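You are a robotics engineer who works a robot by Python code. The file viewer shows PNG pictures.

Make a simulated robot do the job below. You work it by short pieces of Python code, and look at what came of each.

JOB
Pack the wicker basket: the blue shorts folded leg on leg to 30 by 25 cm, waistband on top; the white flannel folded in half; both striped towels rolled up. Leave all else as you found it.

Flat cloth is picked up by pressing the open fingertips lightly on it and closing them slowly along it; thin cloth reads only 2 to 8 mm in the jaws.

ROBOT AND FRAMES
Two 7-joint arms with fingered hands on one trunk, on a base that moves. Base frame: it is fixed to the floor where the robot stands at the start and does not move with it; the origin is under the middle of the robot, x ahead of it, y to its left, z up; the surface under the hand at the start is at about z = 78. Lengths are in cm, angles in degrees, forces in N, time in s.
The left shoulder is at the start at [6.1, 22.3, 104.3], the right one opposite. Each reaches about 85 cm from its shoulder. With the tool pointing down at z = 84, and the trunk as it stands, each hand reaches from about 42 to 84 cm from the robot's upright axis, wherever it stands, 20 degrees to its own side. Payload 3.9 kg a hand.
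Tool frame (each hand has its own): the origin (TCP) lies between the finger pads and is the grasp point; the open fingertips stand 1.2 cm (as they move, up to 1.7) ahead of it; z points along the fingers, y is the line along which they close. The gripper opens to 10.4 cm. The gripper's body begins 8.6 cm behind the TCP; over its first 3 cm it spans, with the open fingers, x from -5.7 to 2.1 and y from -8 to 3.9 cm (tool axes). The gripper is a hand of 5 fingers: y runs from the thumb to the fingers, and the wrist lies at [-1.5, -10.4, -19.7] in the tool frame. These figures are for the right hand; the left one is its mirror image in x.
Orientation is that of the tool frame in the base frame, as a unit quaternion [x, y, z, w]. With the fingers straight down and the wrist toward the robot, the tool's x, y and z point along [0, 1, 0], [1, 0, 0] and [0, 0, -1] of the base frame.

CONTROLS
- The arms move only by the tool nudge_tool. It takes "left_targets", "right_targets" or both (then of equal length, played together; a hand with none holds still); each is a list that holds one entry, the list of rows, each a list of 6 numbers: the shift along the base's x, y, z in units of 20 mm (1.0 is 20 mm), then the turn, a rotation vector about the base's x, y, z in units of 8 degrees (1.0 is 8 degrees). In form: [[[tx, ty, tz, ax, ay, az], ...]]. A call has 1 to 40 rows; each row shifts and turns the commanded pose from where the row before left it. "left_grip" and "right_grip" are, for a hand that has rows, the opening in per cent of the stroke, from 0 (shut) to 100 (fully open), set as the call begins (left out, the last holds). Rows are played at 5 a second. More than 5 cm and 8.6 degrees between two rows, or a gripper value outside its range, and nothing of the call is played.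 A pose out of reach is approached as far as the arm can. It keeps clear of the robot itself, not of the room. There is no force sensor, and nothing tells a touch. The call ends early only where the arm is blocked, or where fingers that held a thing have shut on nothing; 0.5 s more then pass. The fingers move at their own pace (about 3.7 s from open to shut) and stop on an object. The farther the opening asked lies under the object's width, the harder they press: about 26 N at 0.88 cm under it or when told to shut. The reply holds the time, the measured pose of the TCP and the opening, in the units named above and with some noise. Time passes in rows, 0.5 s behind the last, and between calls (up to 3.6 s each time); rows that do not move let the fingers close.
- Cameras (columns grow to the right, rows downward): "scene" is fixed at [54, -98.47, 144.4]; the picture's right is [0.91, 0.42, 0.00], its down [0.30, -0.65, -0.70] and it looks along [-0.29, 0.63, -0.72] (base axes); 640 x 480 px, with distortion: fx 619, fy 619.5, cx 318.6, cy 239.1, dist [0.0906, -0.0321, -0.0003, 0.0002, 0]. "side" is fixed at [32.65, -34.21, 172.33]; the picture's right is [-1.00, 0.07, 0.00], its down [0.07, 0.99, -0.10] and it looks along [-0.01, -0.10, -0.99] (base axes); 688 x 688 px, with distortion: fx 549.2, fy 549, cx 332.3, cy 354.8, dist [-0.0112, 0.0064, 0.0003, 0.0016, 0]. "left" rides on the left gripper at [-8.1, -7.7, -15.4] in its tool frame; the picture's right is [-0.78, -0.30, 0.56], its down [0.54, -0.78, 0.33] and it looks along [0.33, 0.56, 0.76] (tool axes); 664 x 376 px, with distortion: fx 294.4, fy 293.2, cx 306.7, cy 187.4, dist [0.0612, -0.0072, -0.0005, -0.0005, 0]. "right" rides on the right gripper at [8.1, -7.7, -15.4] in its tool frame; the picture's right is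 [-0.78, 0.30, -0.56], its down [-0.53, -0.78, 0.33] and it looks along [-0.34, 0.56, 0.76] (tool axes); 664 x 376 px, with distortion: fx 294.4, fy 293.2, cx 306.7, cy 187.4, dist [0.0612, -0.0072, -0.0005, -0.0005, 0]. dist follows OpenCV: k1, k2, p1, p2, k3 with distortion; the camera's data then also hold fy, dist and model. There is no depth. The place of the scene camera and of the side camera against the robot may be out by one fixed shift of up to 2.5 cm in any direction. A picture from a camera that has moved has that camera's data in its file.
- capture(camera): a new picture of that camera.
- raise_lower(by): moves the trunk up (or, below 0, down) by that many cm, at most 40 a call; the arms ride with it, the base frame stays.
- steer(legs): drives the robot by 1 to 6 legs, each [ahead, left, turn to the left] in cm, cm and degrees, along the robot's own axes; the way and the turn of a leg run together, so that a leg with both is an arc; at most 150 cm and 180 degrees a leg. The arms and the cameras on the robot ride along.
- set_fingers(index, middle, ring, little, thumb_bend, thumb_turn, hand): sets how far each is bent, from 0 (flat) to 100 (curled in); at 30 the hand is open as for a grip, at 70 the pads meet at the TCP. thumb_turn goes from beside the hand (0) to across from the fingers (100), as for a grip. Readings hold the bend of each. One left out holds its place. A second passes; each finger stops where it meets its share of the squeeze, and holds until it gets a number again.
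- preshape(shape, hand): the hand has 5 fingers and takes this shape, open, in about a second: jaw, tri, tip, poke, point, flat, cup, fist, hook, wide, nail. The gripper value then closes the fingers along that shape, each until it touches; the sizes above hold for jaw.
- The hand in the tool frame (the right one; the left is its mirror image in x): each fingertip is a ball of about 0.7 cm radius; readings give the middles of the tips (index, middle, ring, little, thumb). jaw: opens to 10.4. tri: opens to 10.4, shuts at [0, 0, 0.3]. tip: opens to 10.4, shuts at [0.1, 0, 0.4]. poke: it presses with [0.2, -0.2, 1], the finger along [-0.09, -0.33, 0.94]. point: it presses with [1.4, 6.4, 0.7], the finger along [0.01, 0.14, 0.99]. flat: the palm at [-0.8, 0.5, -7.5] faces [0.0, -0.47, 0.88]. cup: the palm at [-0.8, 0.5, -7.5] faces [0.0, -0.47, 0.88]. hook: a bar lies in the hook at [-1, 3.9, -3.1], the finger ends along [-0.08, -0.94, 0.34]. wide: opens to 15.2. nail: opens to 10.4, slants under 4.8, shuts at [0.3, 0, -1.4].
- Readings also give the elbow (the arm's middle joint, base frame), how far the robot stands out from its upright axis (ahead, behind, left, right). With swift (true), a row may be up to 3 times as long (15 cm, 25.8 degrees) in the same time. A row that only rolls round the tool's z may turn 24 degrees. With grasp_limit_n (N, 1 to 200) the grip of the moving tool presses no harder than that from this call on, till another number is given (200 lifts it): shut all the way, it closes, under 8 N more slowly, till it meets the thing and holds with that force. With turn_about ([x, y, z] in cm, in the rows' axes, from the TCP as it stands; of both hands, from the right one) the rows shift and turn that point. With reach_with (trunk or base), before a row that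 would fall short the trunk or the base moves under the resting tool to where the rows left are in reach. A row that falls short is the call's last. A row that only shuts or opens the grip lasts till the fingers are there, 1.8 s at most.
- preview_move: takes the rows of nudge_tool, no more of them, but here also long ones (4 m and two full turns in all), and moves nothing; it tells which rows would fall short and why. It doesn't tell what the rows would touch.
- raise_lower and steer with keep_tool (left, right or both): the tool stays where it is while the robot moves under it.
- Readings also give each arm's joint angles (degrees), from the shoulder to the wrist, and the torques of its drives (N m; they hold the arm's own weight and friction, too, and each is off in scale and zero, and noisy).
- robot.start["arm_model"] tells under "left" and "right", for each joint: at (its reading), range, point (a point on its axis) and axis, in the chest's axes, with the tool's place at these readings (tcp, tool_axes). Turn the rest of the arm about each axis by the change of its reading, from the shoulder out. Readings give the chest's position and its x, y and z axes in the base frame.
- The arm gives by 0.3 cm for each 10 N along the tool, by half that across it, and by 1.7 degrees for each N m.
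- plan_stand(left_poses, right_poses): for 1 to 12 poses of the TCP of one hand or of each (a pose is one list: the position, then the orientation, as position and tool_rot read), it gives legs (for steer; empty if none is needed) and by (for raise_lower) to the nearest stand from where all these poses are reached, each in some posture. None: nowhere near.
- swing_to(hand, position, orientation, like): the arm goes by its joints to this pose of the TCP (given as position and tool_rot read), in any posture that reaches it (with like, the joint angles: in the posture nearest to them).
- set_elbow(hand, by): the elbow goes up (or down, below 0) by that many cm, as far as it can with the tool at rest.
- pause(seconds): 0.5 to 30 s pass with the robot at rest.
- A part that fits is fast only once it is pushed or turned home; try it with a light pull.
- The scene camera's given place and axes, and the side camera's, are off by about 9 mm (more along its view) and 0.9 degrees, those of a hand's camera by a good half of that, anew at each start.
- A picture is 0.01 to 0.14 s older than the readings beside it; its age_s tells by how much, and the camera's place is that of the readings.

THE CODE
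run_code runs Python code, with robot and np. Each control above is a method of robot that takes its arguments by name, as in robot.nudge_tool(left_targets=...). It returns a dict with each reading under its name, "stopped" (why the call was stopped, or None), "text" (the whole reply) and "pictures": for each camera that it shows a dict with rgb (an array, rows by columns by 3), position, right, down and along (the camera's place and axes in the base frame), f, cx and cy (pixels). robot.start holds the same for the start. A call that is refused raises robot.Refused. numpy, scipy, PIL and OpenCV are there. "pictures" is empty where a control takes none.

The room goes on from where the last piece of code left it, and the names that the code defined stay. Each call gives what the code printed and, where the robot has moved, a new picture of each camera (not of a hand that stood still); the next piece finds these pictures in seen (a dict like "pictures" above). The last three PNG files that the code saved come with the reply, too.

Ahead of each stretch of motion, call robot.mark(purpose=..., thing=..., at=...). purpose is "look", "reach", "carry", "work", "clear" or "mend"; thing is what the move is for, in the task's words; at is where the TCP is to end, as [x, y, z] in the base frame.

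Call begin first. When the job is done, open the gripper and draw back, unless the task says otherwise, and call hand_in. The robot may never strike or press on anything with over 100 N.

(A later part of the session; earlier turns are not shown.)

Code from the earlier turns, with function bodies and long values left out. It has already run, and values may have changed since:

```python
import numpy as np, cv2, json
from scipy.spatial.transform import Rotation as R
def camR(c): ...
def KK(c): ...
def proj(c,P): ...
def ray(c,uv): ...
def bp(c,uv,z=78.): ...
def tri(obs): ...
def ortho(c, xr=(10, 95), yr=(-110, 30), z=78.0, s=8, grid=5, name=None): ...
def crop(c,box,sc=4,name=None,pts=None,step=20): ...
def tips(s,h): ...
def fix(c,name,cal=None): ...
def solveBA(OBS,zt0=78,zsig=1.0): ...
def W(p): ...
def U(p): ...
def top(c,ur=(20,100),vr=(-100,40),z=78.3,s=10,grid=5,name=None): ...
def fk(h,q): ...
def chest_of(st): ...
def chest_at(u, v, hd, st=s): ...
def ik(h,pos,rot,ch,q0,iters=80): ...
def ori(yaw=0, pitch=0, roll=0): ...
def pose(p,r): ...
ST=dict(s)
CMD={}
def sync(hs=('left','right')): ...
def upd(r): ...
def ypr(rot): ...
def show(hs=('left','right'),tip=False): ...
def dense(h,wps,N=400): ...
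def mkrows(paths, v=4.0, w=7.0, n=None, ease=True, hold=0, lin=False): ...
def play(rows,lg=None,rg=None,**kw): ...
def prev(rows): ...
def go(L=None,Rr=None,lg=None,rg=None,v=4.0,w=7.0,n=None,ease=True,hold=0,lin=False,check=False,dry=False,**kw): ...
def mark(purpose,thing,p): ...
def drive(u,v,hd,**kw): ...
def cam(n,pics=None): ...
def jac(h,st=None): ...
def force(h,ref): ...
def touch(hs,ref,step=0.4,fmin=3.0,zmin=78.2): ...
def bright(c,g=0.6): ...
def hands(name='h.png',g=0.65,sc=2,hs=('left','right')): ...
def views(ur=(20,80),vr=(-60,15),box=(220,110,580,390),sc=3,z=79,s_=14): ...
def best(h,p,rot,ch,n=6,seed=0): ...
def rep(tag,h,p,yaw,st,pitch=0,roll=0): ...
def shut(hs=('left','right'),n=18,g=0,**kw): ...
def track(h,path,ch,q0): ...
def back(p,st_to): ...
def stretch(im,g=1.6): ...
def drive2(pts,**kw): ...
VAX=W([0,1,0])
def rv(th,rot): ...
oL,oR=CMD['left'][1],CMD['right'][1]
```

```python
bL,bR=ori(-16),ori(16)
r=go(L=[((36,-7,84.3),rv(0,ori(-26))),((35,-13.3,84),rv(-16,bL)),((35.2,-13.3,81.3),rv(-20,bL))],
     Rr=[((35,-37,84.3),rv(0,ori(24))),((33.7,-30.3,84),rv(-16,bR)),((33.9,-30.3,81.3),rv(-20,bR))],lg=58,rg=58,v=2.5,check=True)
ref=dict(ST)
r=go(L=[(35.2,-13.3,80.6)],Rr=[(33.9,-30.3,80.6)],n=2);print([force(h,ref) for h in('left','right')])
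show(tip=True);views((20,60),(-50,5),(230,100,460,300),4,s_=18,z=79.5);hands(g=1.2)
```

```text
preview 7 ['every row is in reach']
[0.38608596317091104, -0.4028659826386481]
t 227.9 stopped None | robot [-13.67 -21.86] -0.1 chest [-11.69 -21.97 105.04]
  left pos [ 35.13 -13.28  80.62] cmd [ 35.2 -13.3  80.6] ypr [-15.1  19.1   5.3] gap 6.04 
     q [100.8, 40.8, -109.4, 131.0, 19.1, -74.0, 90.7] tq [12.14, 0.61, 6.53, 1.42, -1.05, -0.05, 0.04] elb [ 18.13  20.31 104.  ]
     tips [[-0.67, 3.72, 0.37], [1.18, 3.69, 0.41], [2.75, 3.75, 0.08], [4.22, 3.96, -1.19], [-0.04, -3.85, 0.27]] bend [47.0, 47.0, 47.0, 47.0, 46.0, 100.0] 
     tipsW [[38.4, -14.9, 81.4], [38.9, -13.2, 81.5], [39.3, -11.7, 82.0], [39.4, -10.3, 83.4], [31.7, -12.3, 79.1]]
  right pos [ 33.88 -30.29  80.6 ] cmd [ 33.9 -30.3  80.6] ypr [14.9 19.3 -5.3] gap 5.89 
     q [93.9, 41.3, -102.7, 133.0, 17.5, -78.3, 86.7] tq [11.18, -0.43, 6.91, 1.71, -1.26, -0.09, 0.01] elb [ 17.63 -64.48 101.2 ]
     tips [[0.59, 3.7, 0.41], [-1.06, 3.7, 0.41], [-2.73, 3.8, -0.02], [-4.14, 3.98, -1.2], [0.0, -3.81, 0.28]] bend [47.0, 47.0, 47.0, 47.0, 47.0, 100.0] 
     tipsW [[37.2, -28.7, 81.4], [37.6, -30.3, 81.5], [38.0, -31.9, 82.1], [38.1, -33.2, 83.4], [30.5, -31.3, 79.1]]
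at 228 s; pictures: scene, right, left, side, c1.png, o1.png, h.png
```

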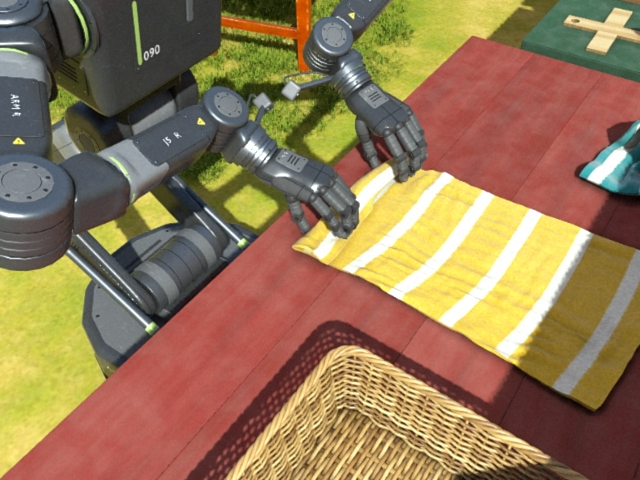

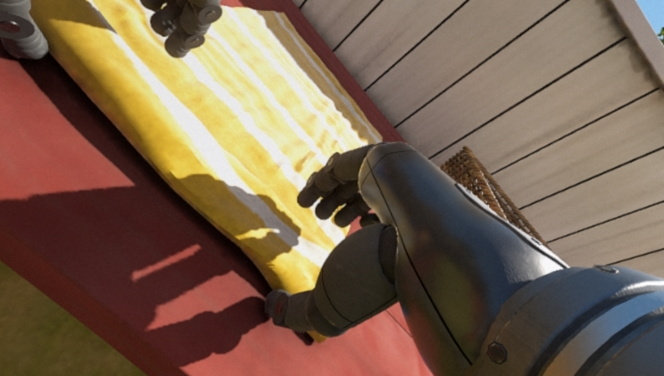

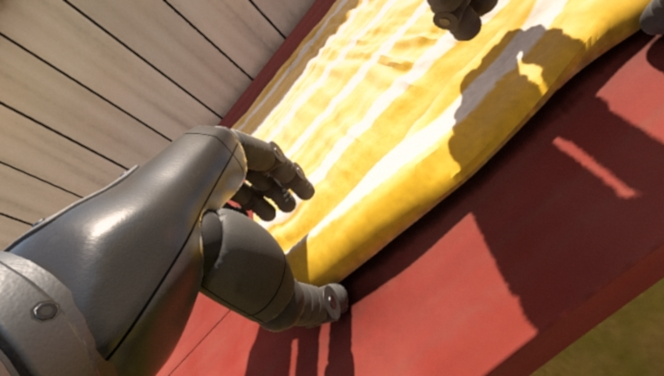

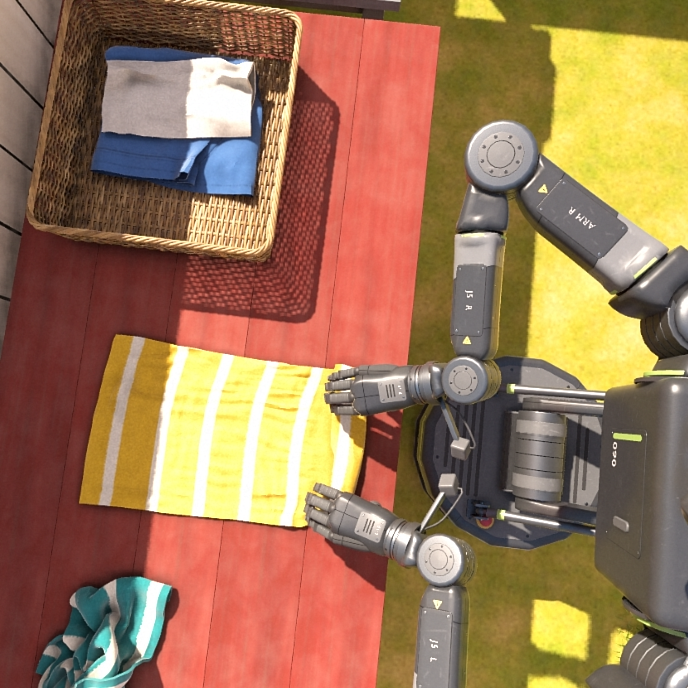

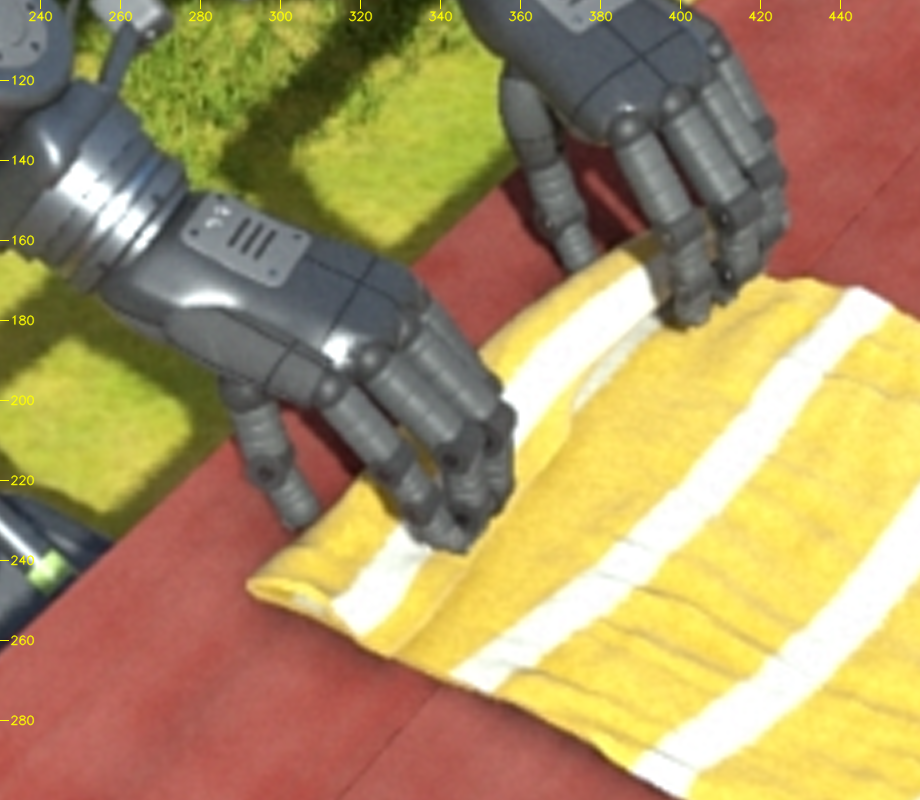

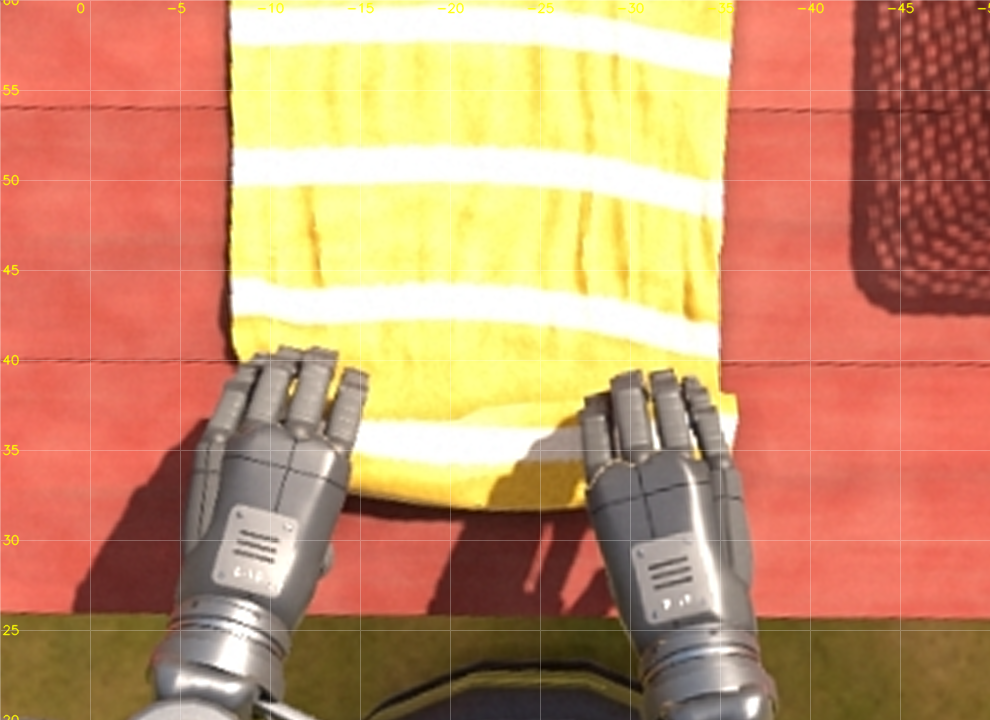

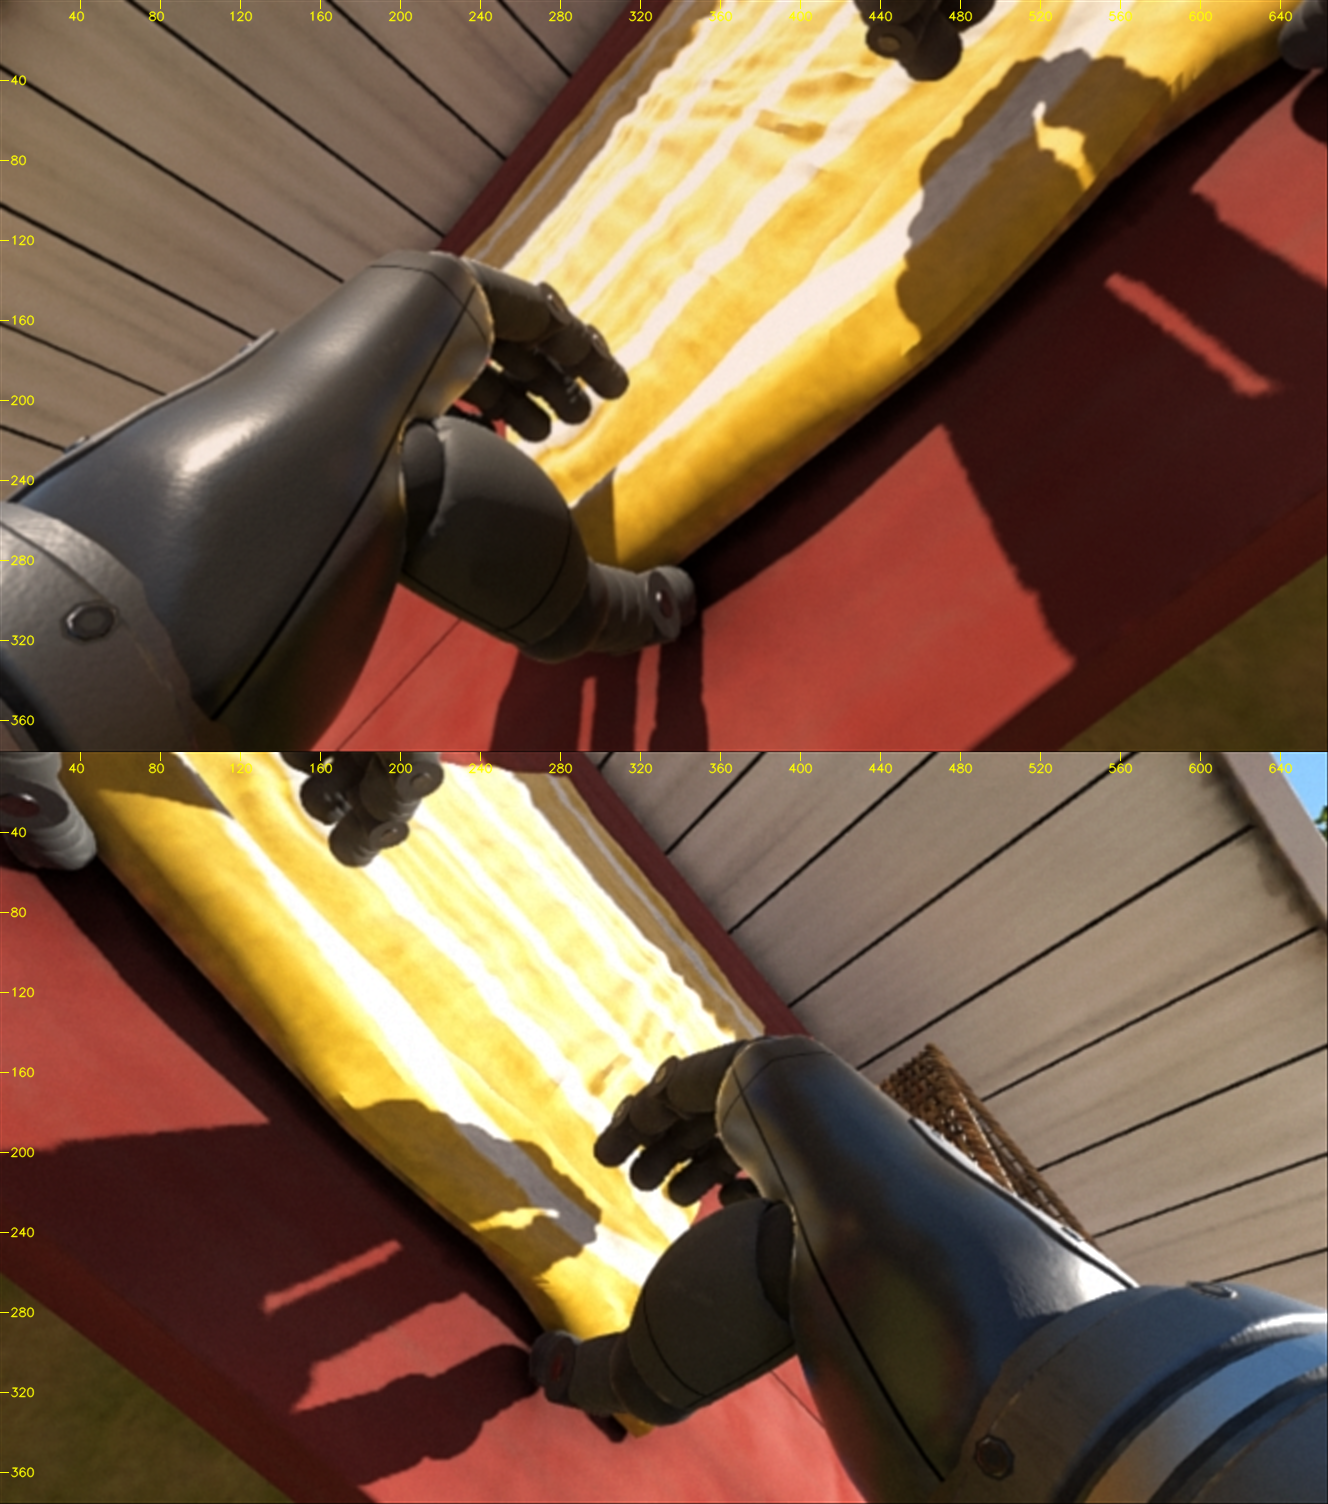

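```python
show(['left','right'],True)
views((25,60),(-45,0),(0,0,640,480),2,78.5,16)
hands()
```

```text
t 227.9 stopped None | robot [-13.67 -21.86] -0.1 chest [-11.69 -21.97 105.04]
  left pos [ 35.13 -13.28  80.62] cmd [ 35.2 -13.3  80.6] ypr [-15.1  19.1   5.3] gap 6.04 
     q [100.8, 40.8, -109.4, 131.0, 19.1, -74.0, 90.7] tq [12.14, 0.61, 6.53, 1.42, -1.05, -0.05, 0.04] elb [ 18.13  20.31 104.  ]
     tips [[-0.67, 3.72, 0.37], [1.18, 3.69, 0.41], [2.75, 3.75, 0.08], [4.22, 3.96, -1.19], [-0.04, -3.85, 0.27]] bend [47.0, 47.0, 47.0, 47.0, 46.0, 100.0] 
     tipsW [[38.4, -14.9, 81.4], [38.9, -13.2, 81.5], [39.3, -11.7, 82.0], [39.4, -10.3, 83.4], [31.7, -12.3, 79.1]]
  right pos [ 33.88 -30.29  80.6 ] cmd [ 33.9 -30.3  80.6] ypr [14.9 19.3 -5.3] gap 5.89 
     q [93.9, 41.3, -102.7, 133.0, 17.5, -78.3, 86.7] tq [11.18, -0.43, 6.91, 1.71, -1.26, -0.09, 0.01] elb [ 17.63 -64.48 101.2 ]
     tips [[0.59, 3.7, 0.41], [-1.06, 3.7, 0.41], [-2.73, 3.8, -0.02], [-4.14, 3.98, -1.2], [0.0, -3.81, 0.28]] bend [47.0, 47.0, 47.0, 47.0, 47.0, 100.0] 
     tipsW [[37.2, -28.7, 81.4], [37.6, -30.3, 81.5], [38.0, -31.9, 82.1], [38.1, -33.2, 83.4], [30.5, -31.3, 79.1]]
at 228 s; pictures: c1.png, o1.png, h.png
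```

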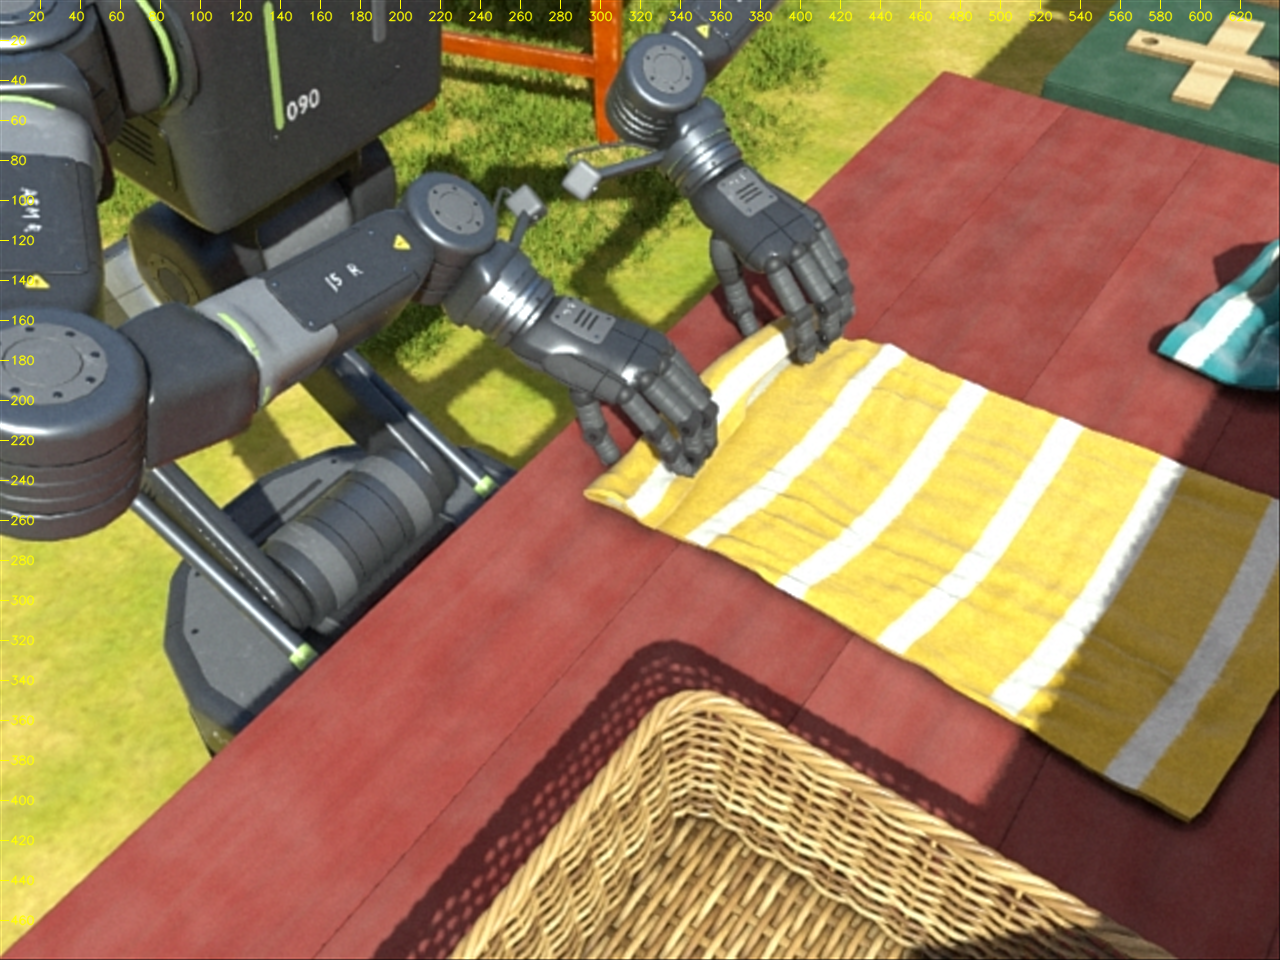

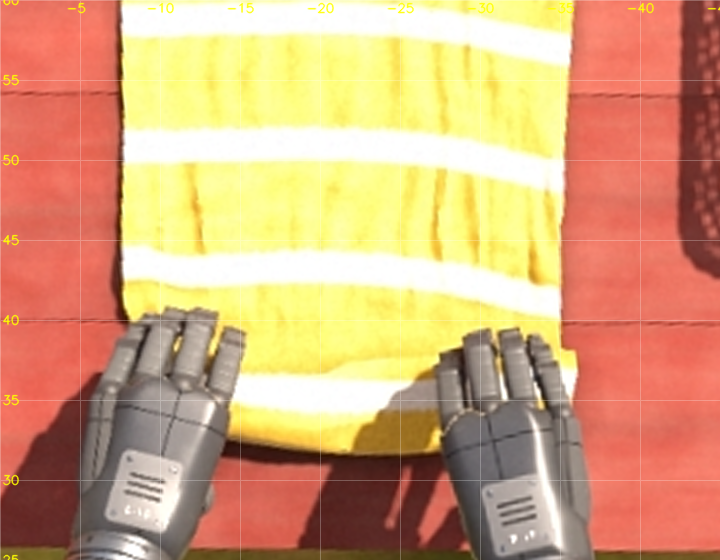

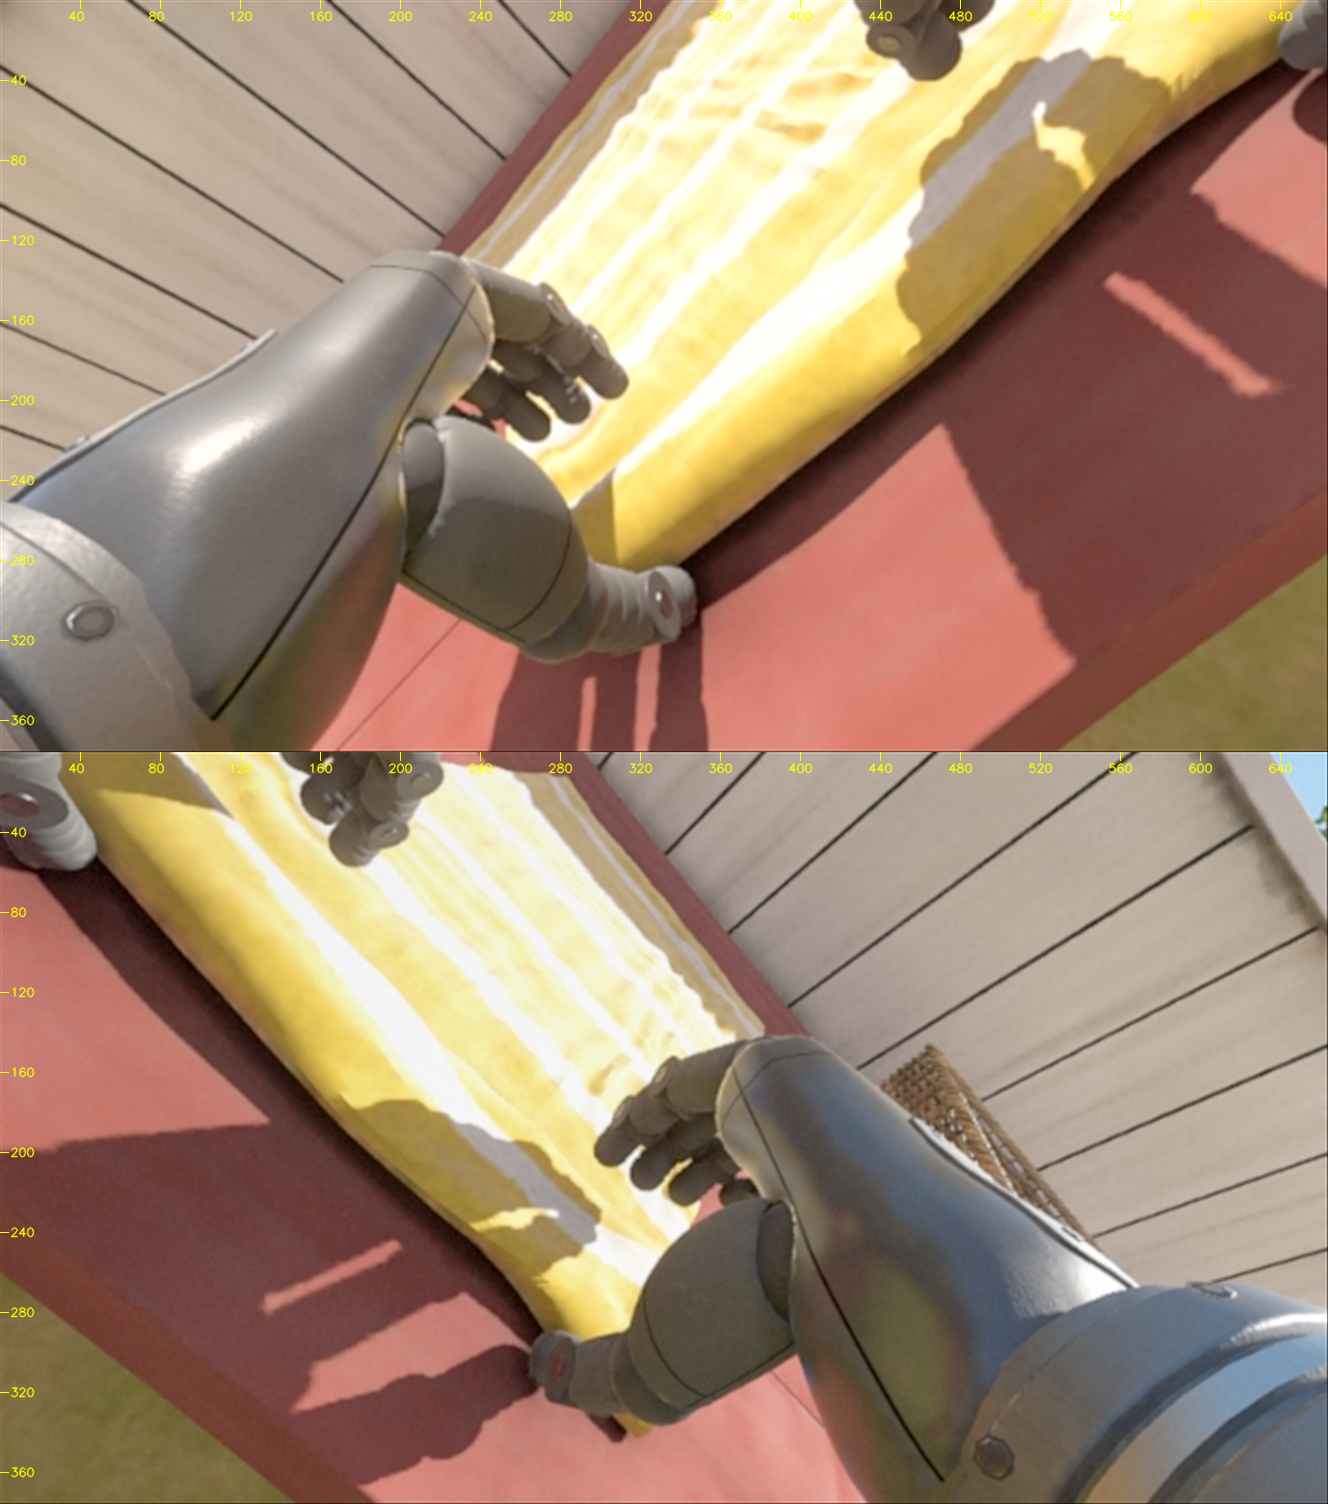

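```python
mark('work','yellow striped towel',(35.4,-13.3,79.8))
ref=dict(ST)
r=go(L=[((35.5,-13.3,79.75),None)],Rr=[((34.3,-30.3,79.75),None)],lg=0,rg=0,n=10,ease=False,hold=2)
show(['left','right'],True);print(force('left',ref),force('right',ref))
views((25,60),(-45,0),(260,100,500,320),4,78.5,16)
hands()
```

```text
t 233.1 stopped None | robot [-13.67 -21.86] -0.1 chest [-11.83 -21.98 105.05]
  left pos [ 35.41 -13.4   79.98] cmd [ 35.5  -13.3   79.75] ypr [-15.1  19.1   5.3] gap 0.0 
     q [99.7, 40.5, -109.6, 129.8, 18.0, -73.4, 90.8] tq [11.33, -0.15, 5.4, 1.0, -0.54, -0.03, -0.02] elb [ 18.27  20.13 103.5 ]
     tips [[-0.82, 0.34, 0.42], [0.69, 0.34, 0.43], [2.74, -0.02, -0.04], [4.27, 0.2, -1.18], [-0.21, -1.15, 0.43]] bend [68.0, 71.0, 72.0, 72.0, 69.0, 100.0] 
     tipsW [[35.6, -14.3, 79.6], [36.0, -12.8, 79.7], [36.1, -10.8, 80.3], [36.3, -9.3, 81.5], [34.5, -13.3, 79.2]]
  right pos [ 34.24 -30.33  79.94] cmd [ 34.3  -30.3   79.75] ypr [15.  19.4 -5.2] gap 0.0 
     q [92.9, 41.3, -102.9, 131.7, 16.3, -77.2, 86.5] tq [10.18, -0.12, 5.39, 1.37, -0.5, -0.05, 0.01] elb [ 17.63 -64.48 100.7 ]
     tips [[0.61, 0.73, 0.49], [-1.19, 0.33, 0.59], [-2.68, 0.01, -0.09], [-4.24, 0.15, -1.19], [0.02, -0.89, 0.45]] bend [67.0, 70.0, 72.0, 71.0, 70.0, 100.0] 
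     tipsW [[34.9, -29.5, 79.7], [35.0, -31.4, 79.6], [34.9, -32.9, 80.3], [35.1, -34.4, 81.5], [33.6, -30.6, 79.2]]
2.4319169761210158 3.2509055501184103
at 233 s; pictures: scene, right, left, side, c1.png, o1.png, h.png
```

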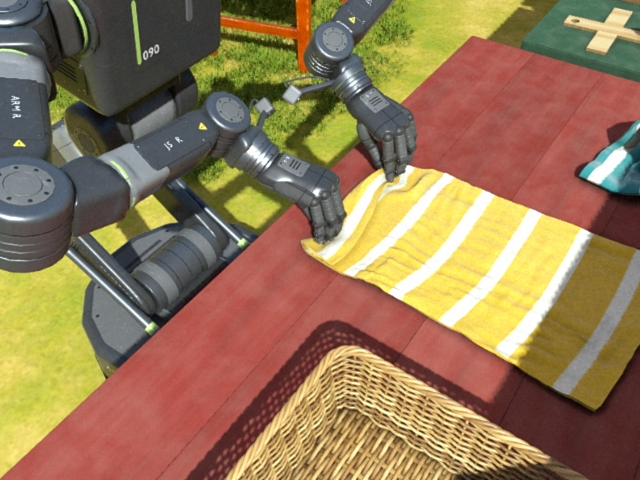

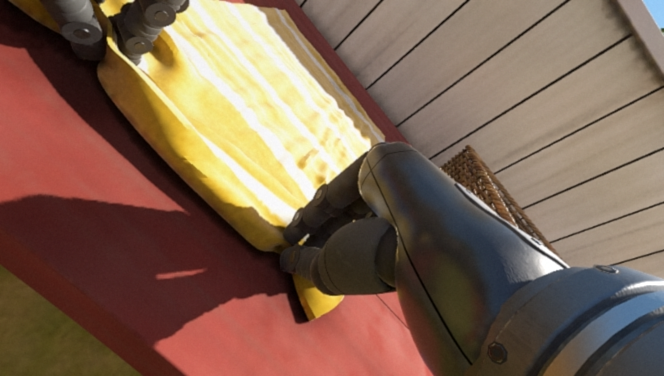

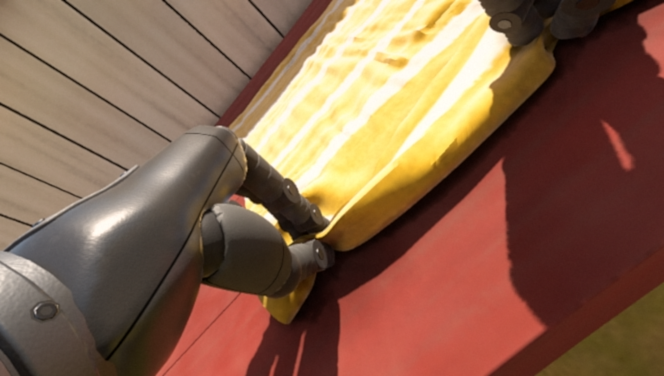

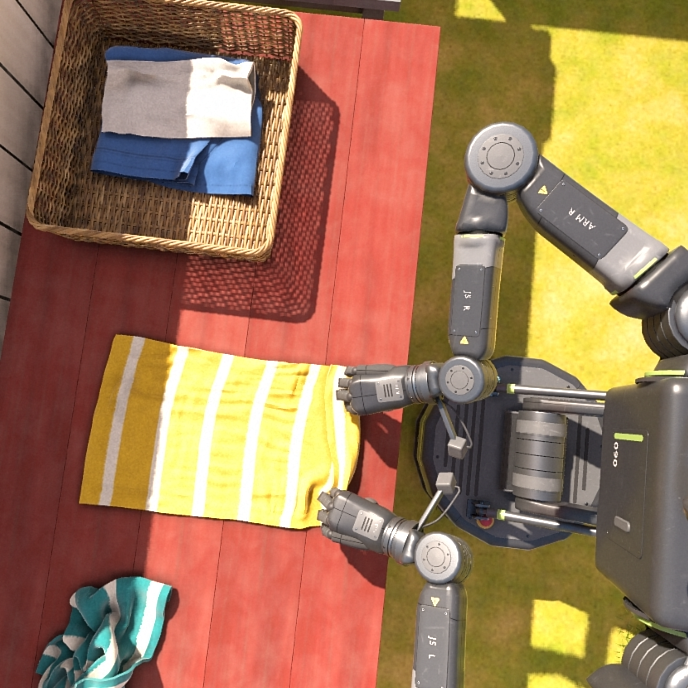

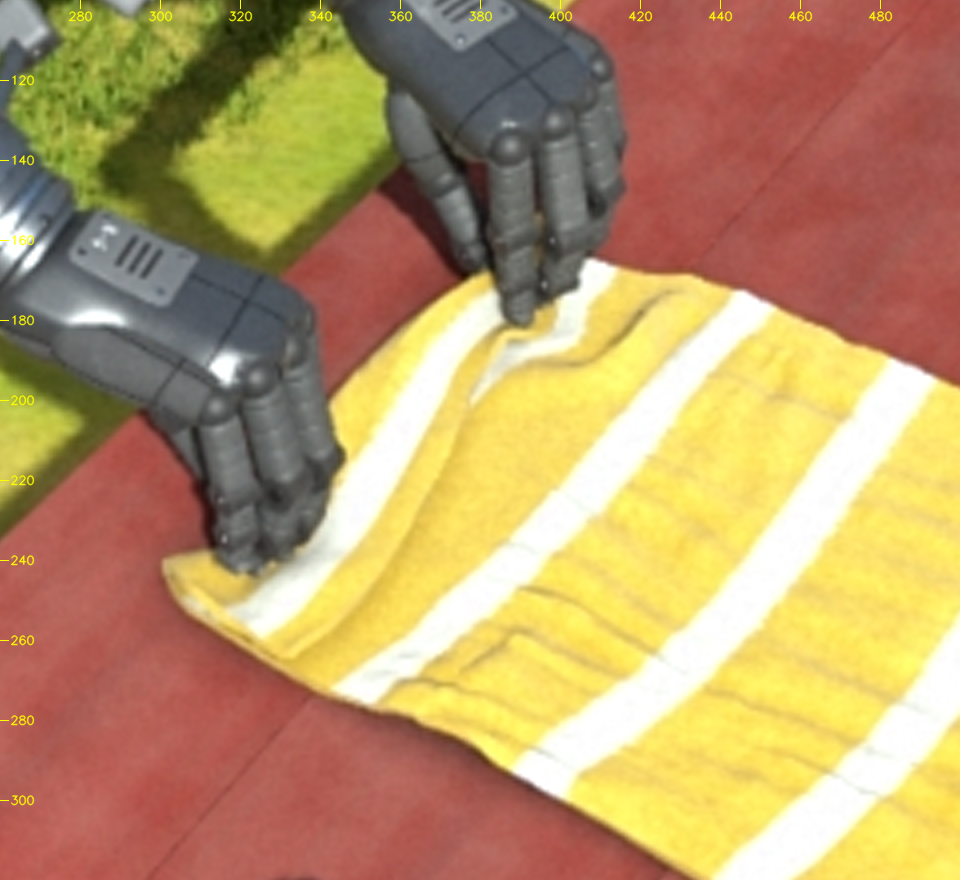

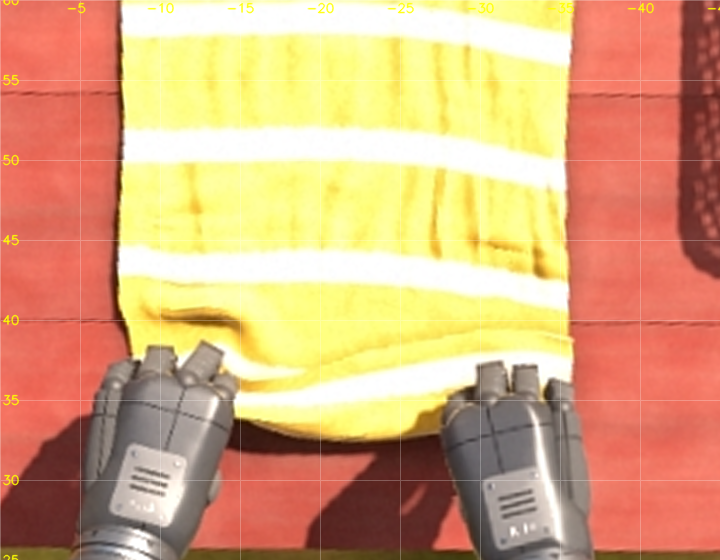

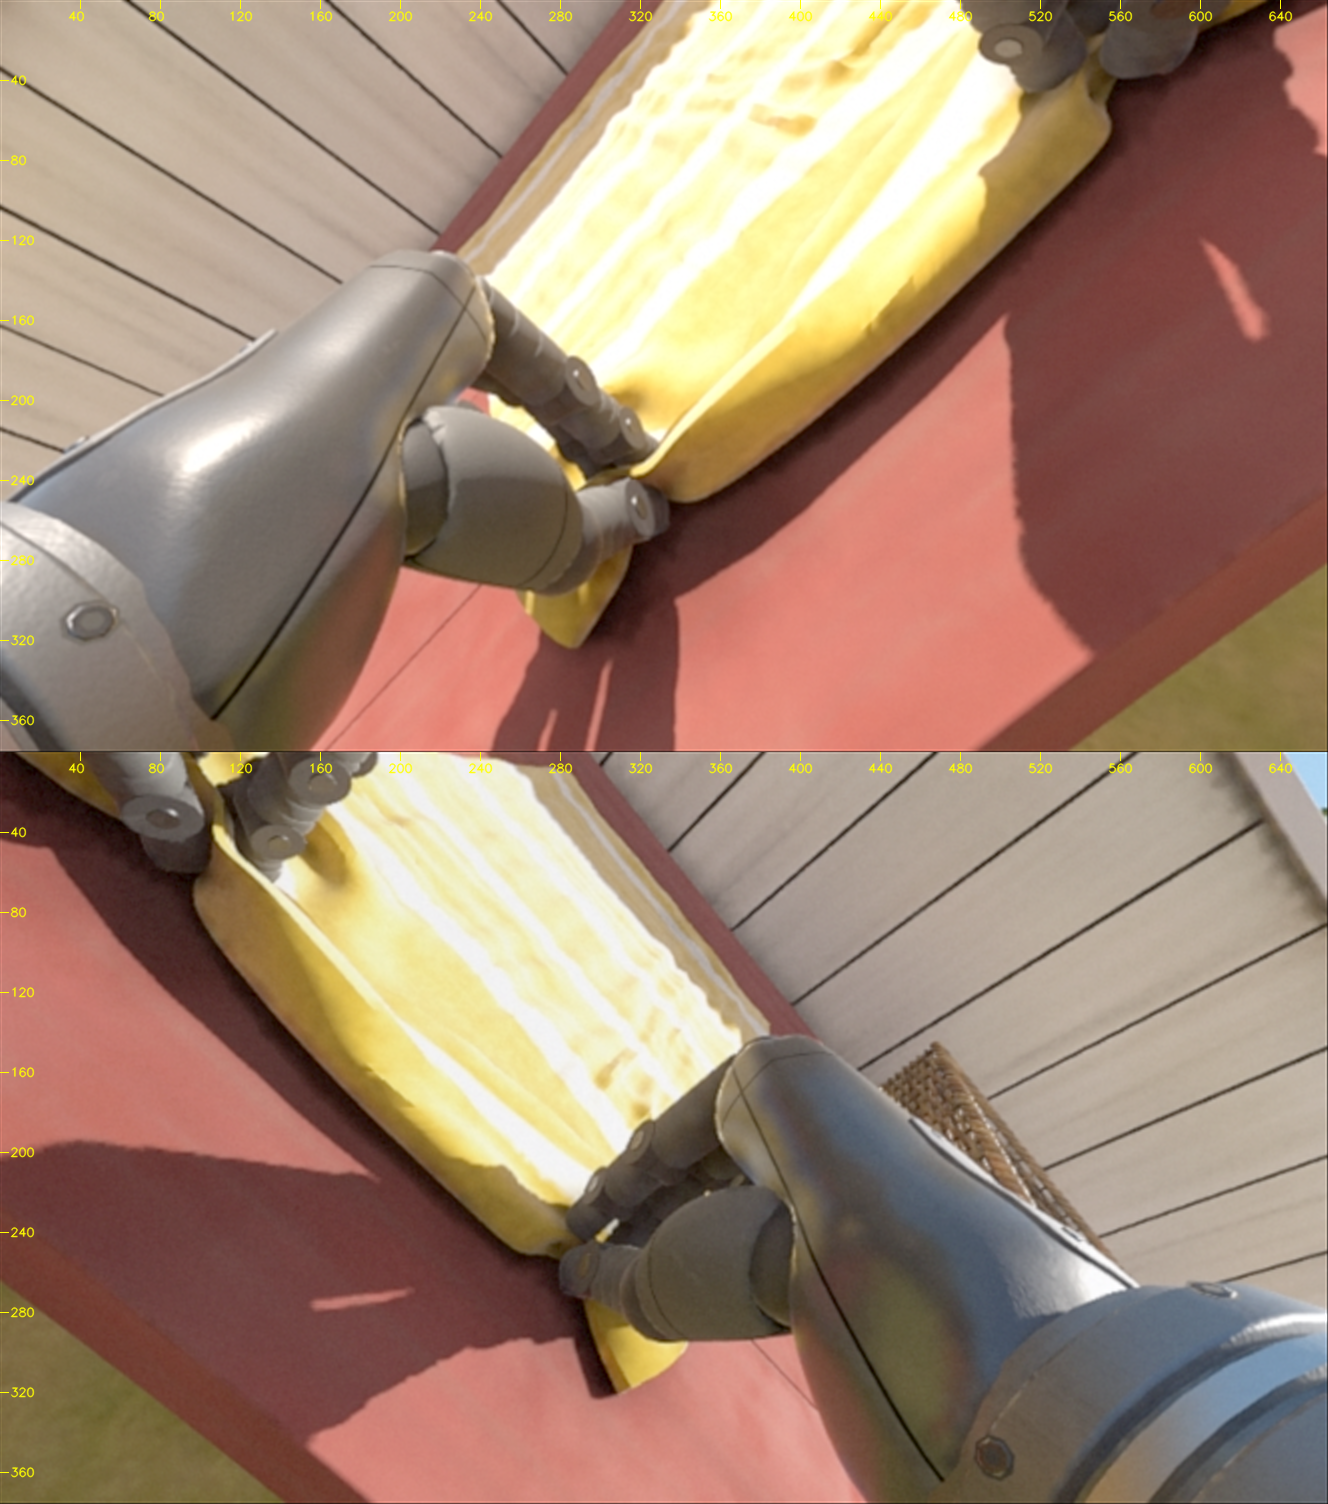

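```python
mark('work','yellow striped towel',(37.8,-13.3,82.6))
r=go(L=[((36.0,-13.3,81.6),rv(-5,bL)),((37.8,-13.3,82.6),rv(18,bL))],Rr=[((34.9,-30.3,81.8),rv(-5,bR)),((37.2,-30.3,83.0),rv(18,bR))],v=3,w=5,check=True)
show(['left','right'],True)
views((25,60),(-45,0),(260,100,500,320),4,78.5,16)
hands()
```

```text
preview 9 ['every row is in reach']
t 236.2 stopped None | robot [-13.67 -21.86] -0.1 chest [-11.59 -21.98 105.  ]
  left pos [ 37.81 -13.28  82.5 ] cmd [ 37.8 -13.3  82.6] ypr [-15.6 -17.2  -4.9] gap 0.0 
     q [109.8, 34.7, -102.7, 100.7, 83.4, -65.3, 53.8] tq [15.05, 0.11, 7.59, -0.61, -0.27, 0.36, -0.01] elb [ 19.91  17.28 108.6 ]
     tips [[-0.82, 0.34, 0.42], [0.78, 0.23, 0.28], [2.74, -0.02, -0.04], [4.27, 0.2, -1.18], [-0.19, -1.16, 0.44]] bend [68.0, 71.0, 72.0, 72.0, 69.0, 100.0] 
     tipsW [[37.8, -14.2, 82.1], [38.1, -12.6, 82.1], [38.5, -10.6, 82.3], [39.5, -9.2, 83.2], [36.6, -13.1, 82.4]]
  right pos [ 37.11 -30.31  82.98] cmd [ 37.2 -30.3  83. ] ypr [ 15.3 -17.5   5.1] gap 0.0 
     q [103.9, 35.1, -93.9, 101.7, 79.8, -71.7, 54.2] tq [14.66, -0.2, 7.89, 0.46, -0.42, 0.22, 0.03] elb [ 19.83 -61.53 106.  ]
     tips [[0.61, 0.73, 0.49], [-1.13, 0.27, 0.55], [-2.68, 0.01, -0.09], [-4.24, 0.15, -1.19], [0.02, -0.89, 0.45]] bend [68.0, 71.0, 72.0, 71.0, 70.0, 100.0] 
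     tipsW [[37.5, -29.5, 82.4], [37.5, -31.3, 82.3], [37.9, -32.9, 82.8], [38.7, -34.3, 83.7], [36.2, -30.5, 82.8]]
at 236 s; pictures: scene, right, left, side, c1.png, o1.png, h.png
```

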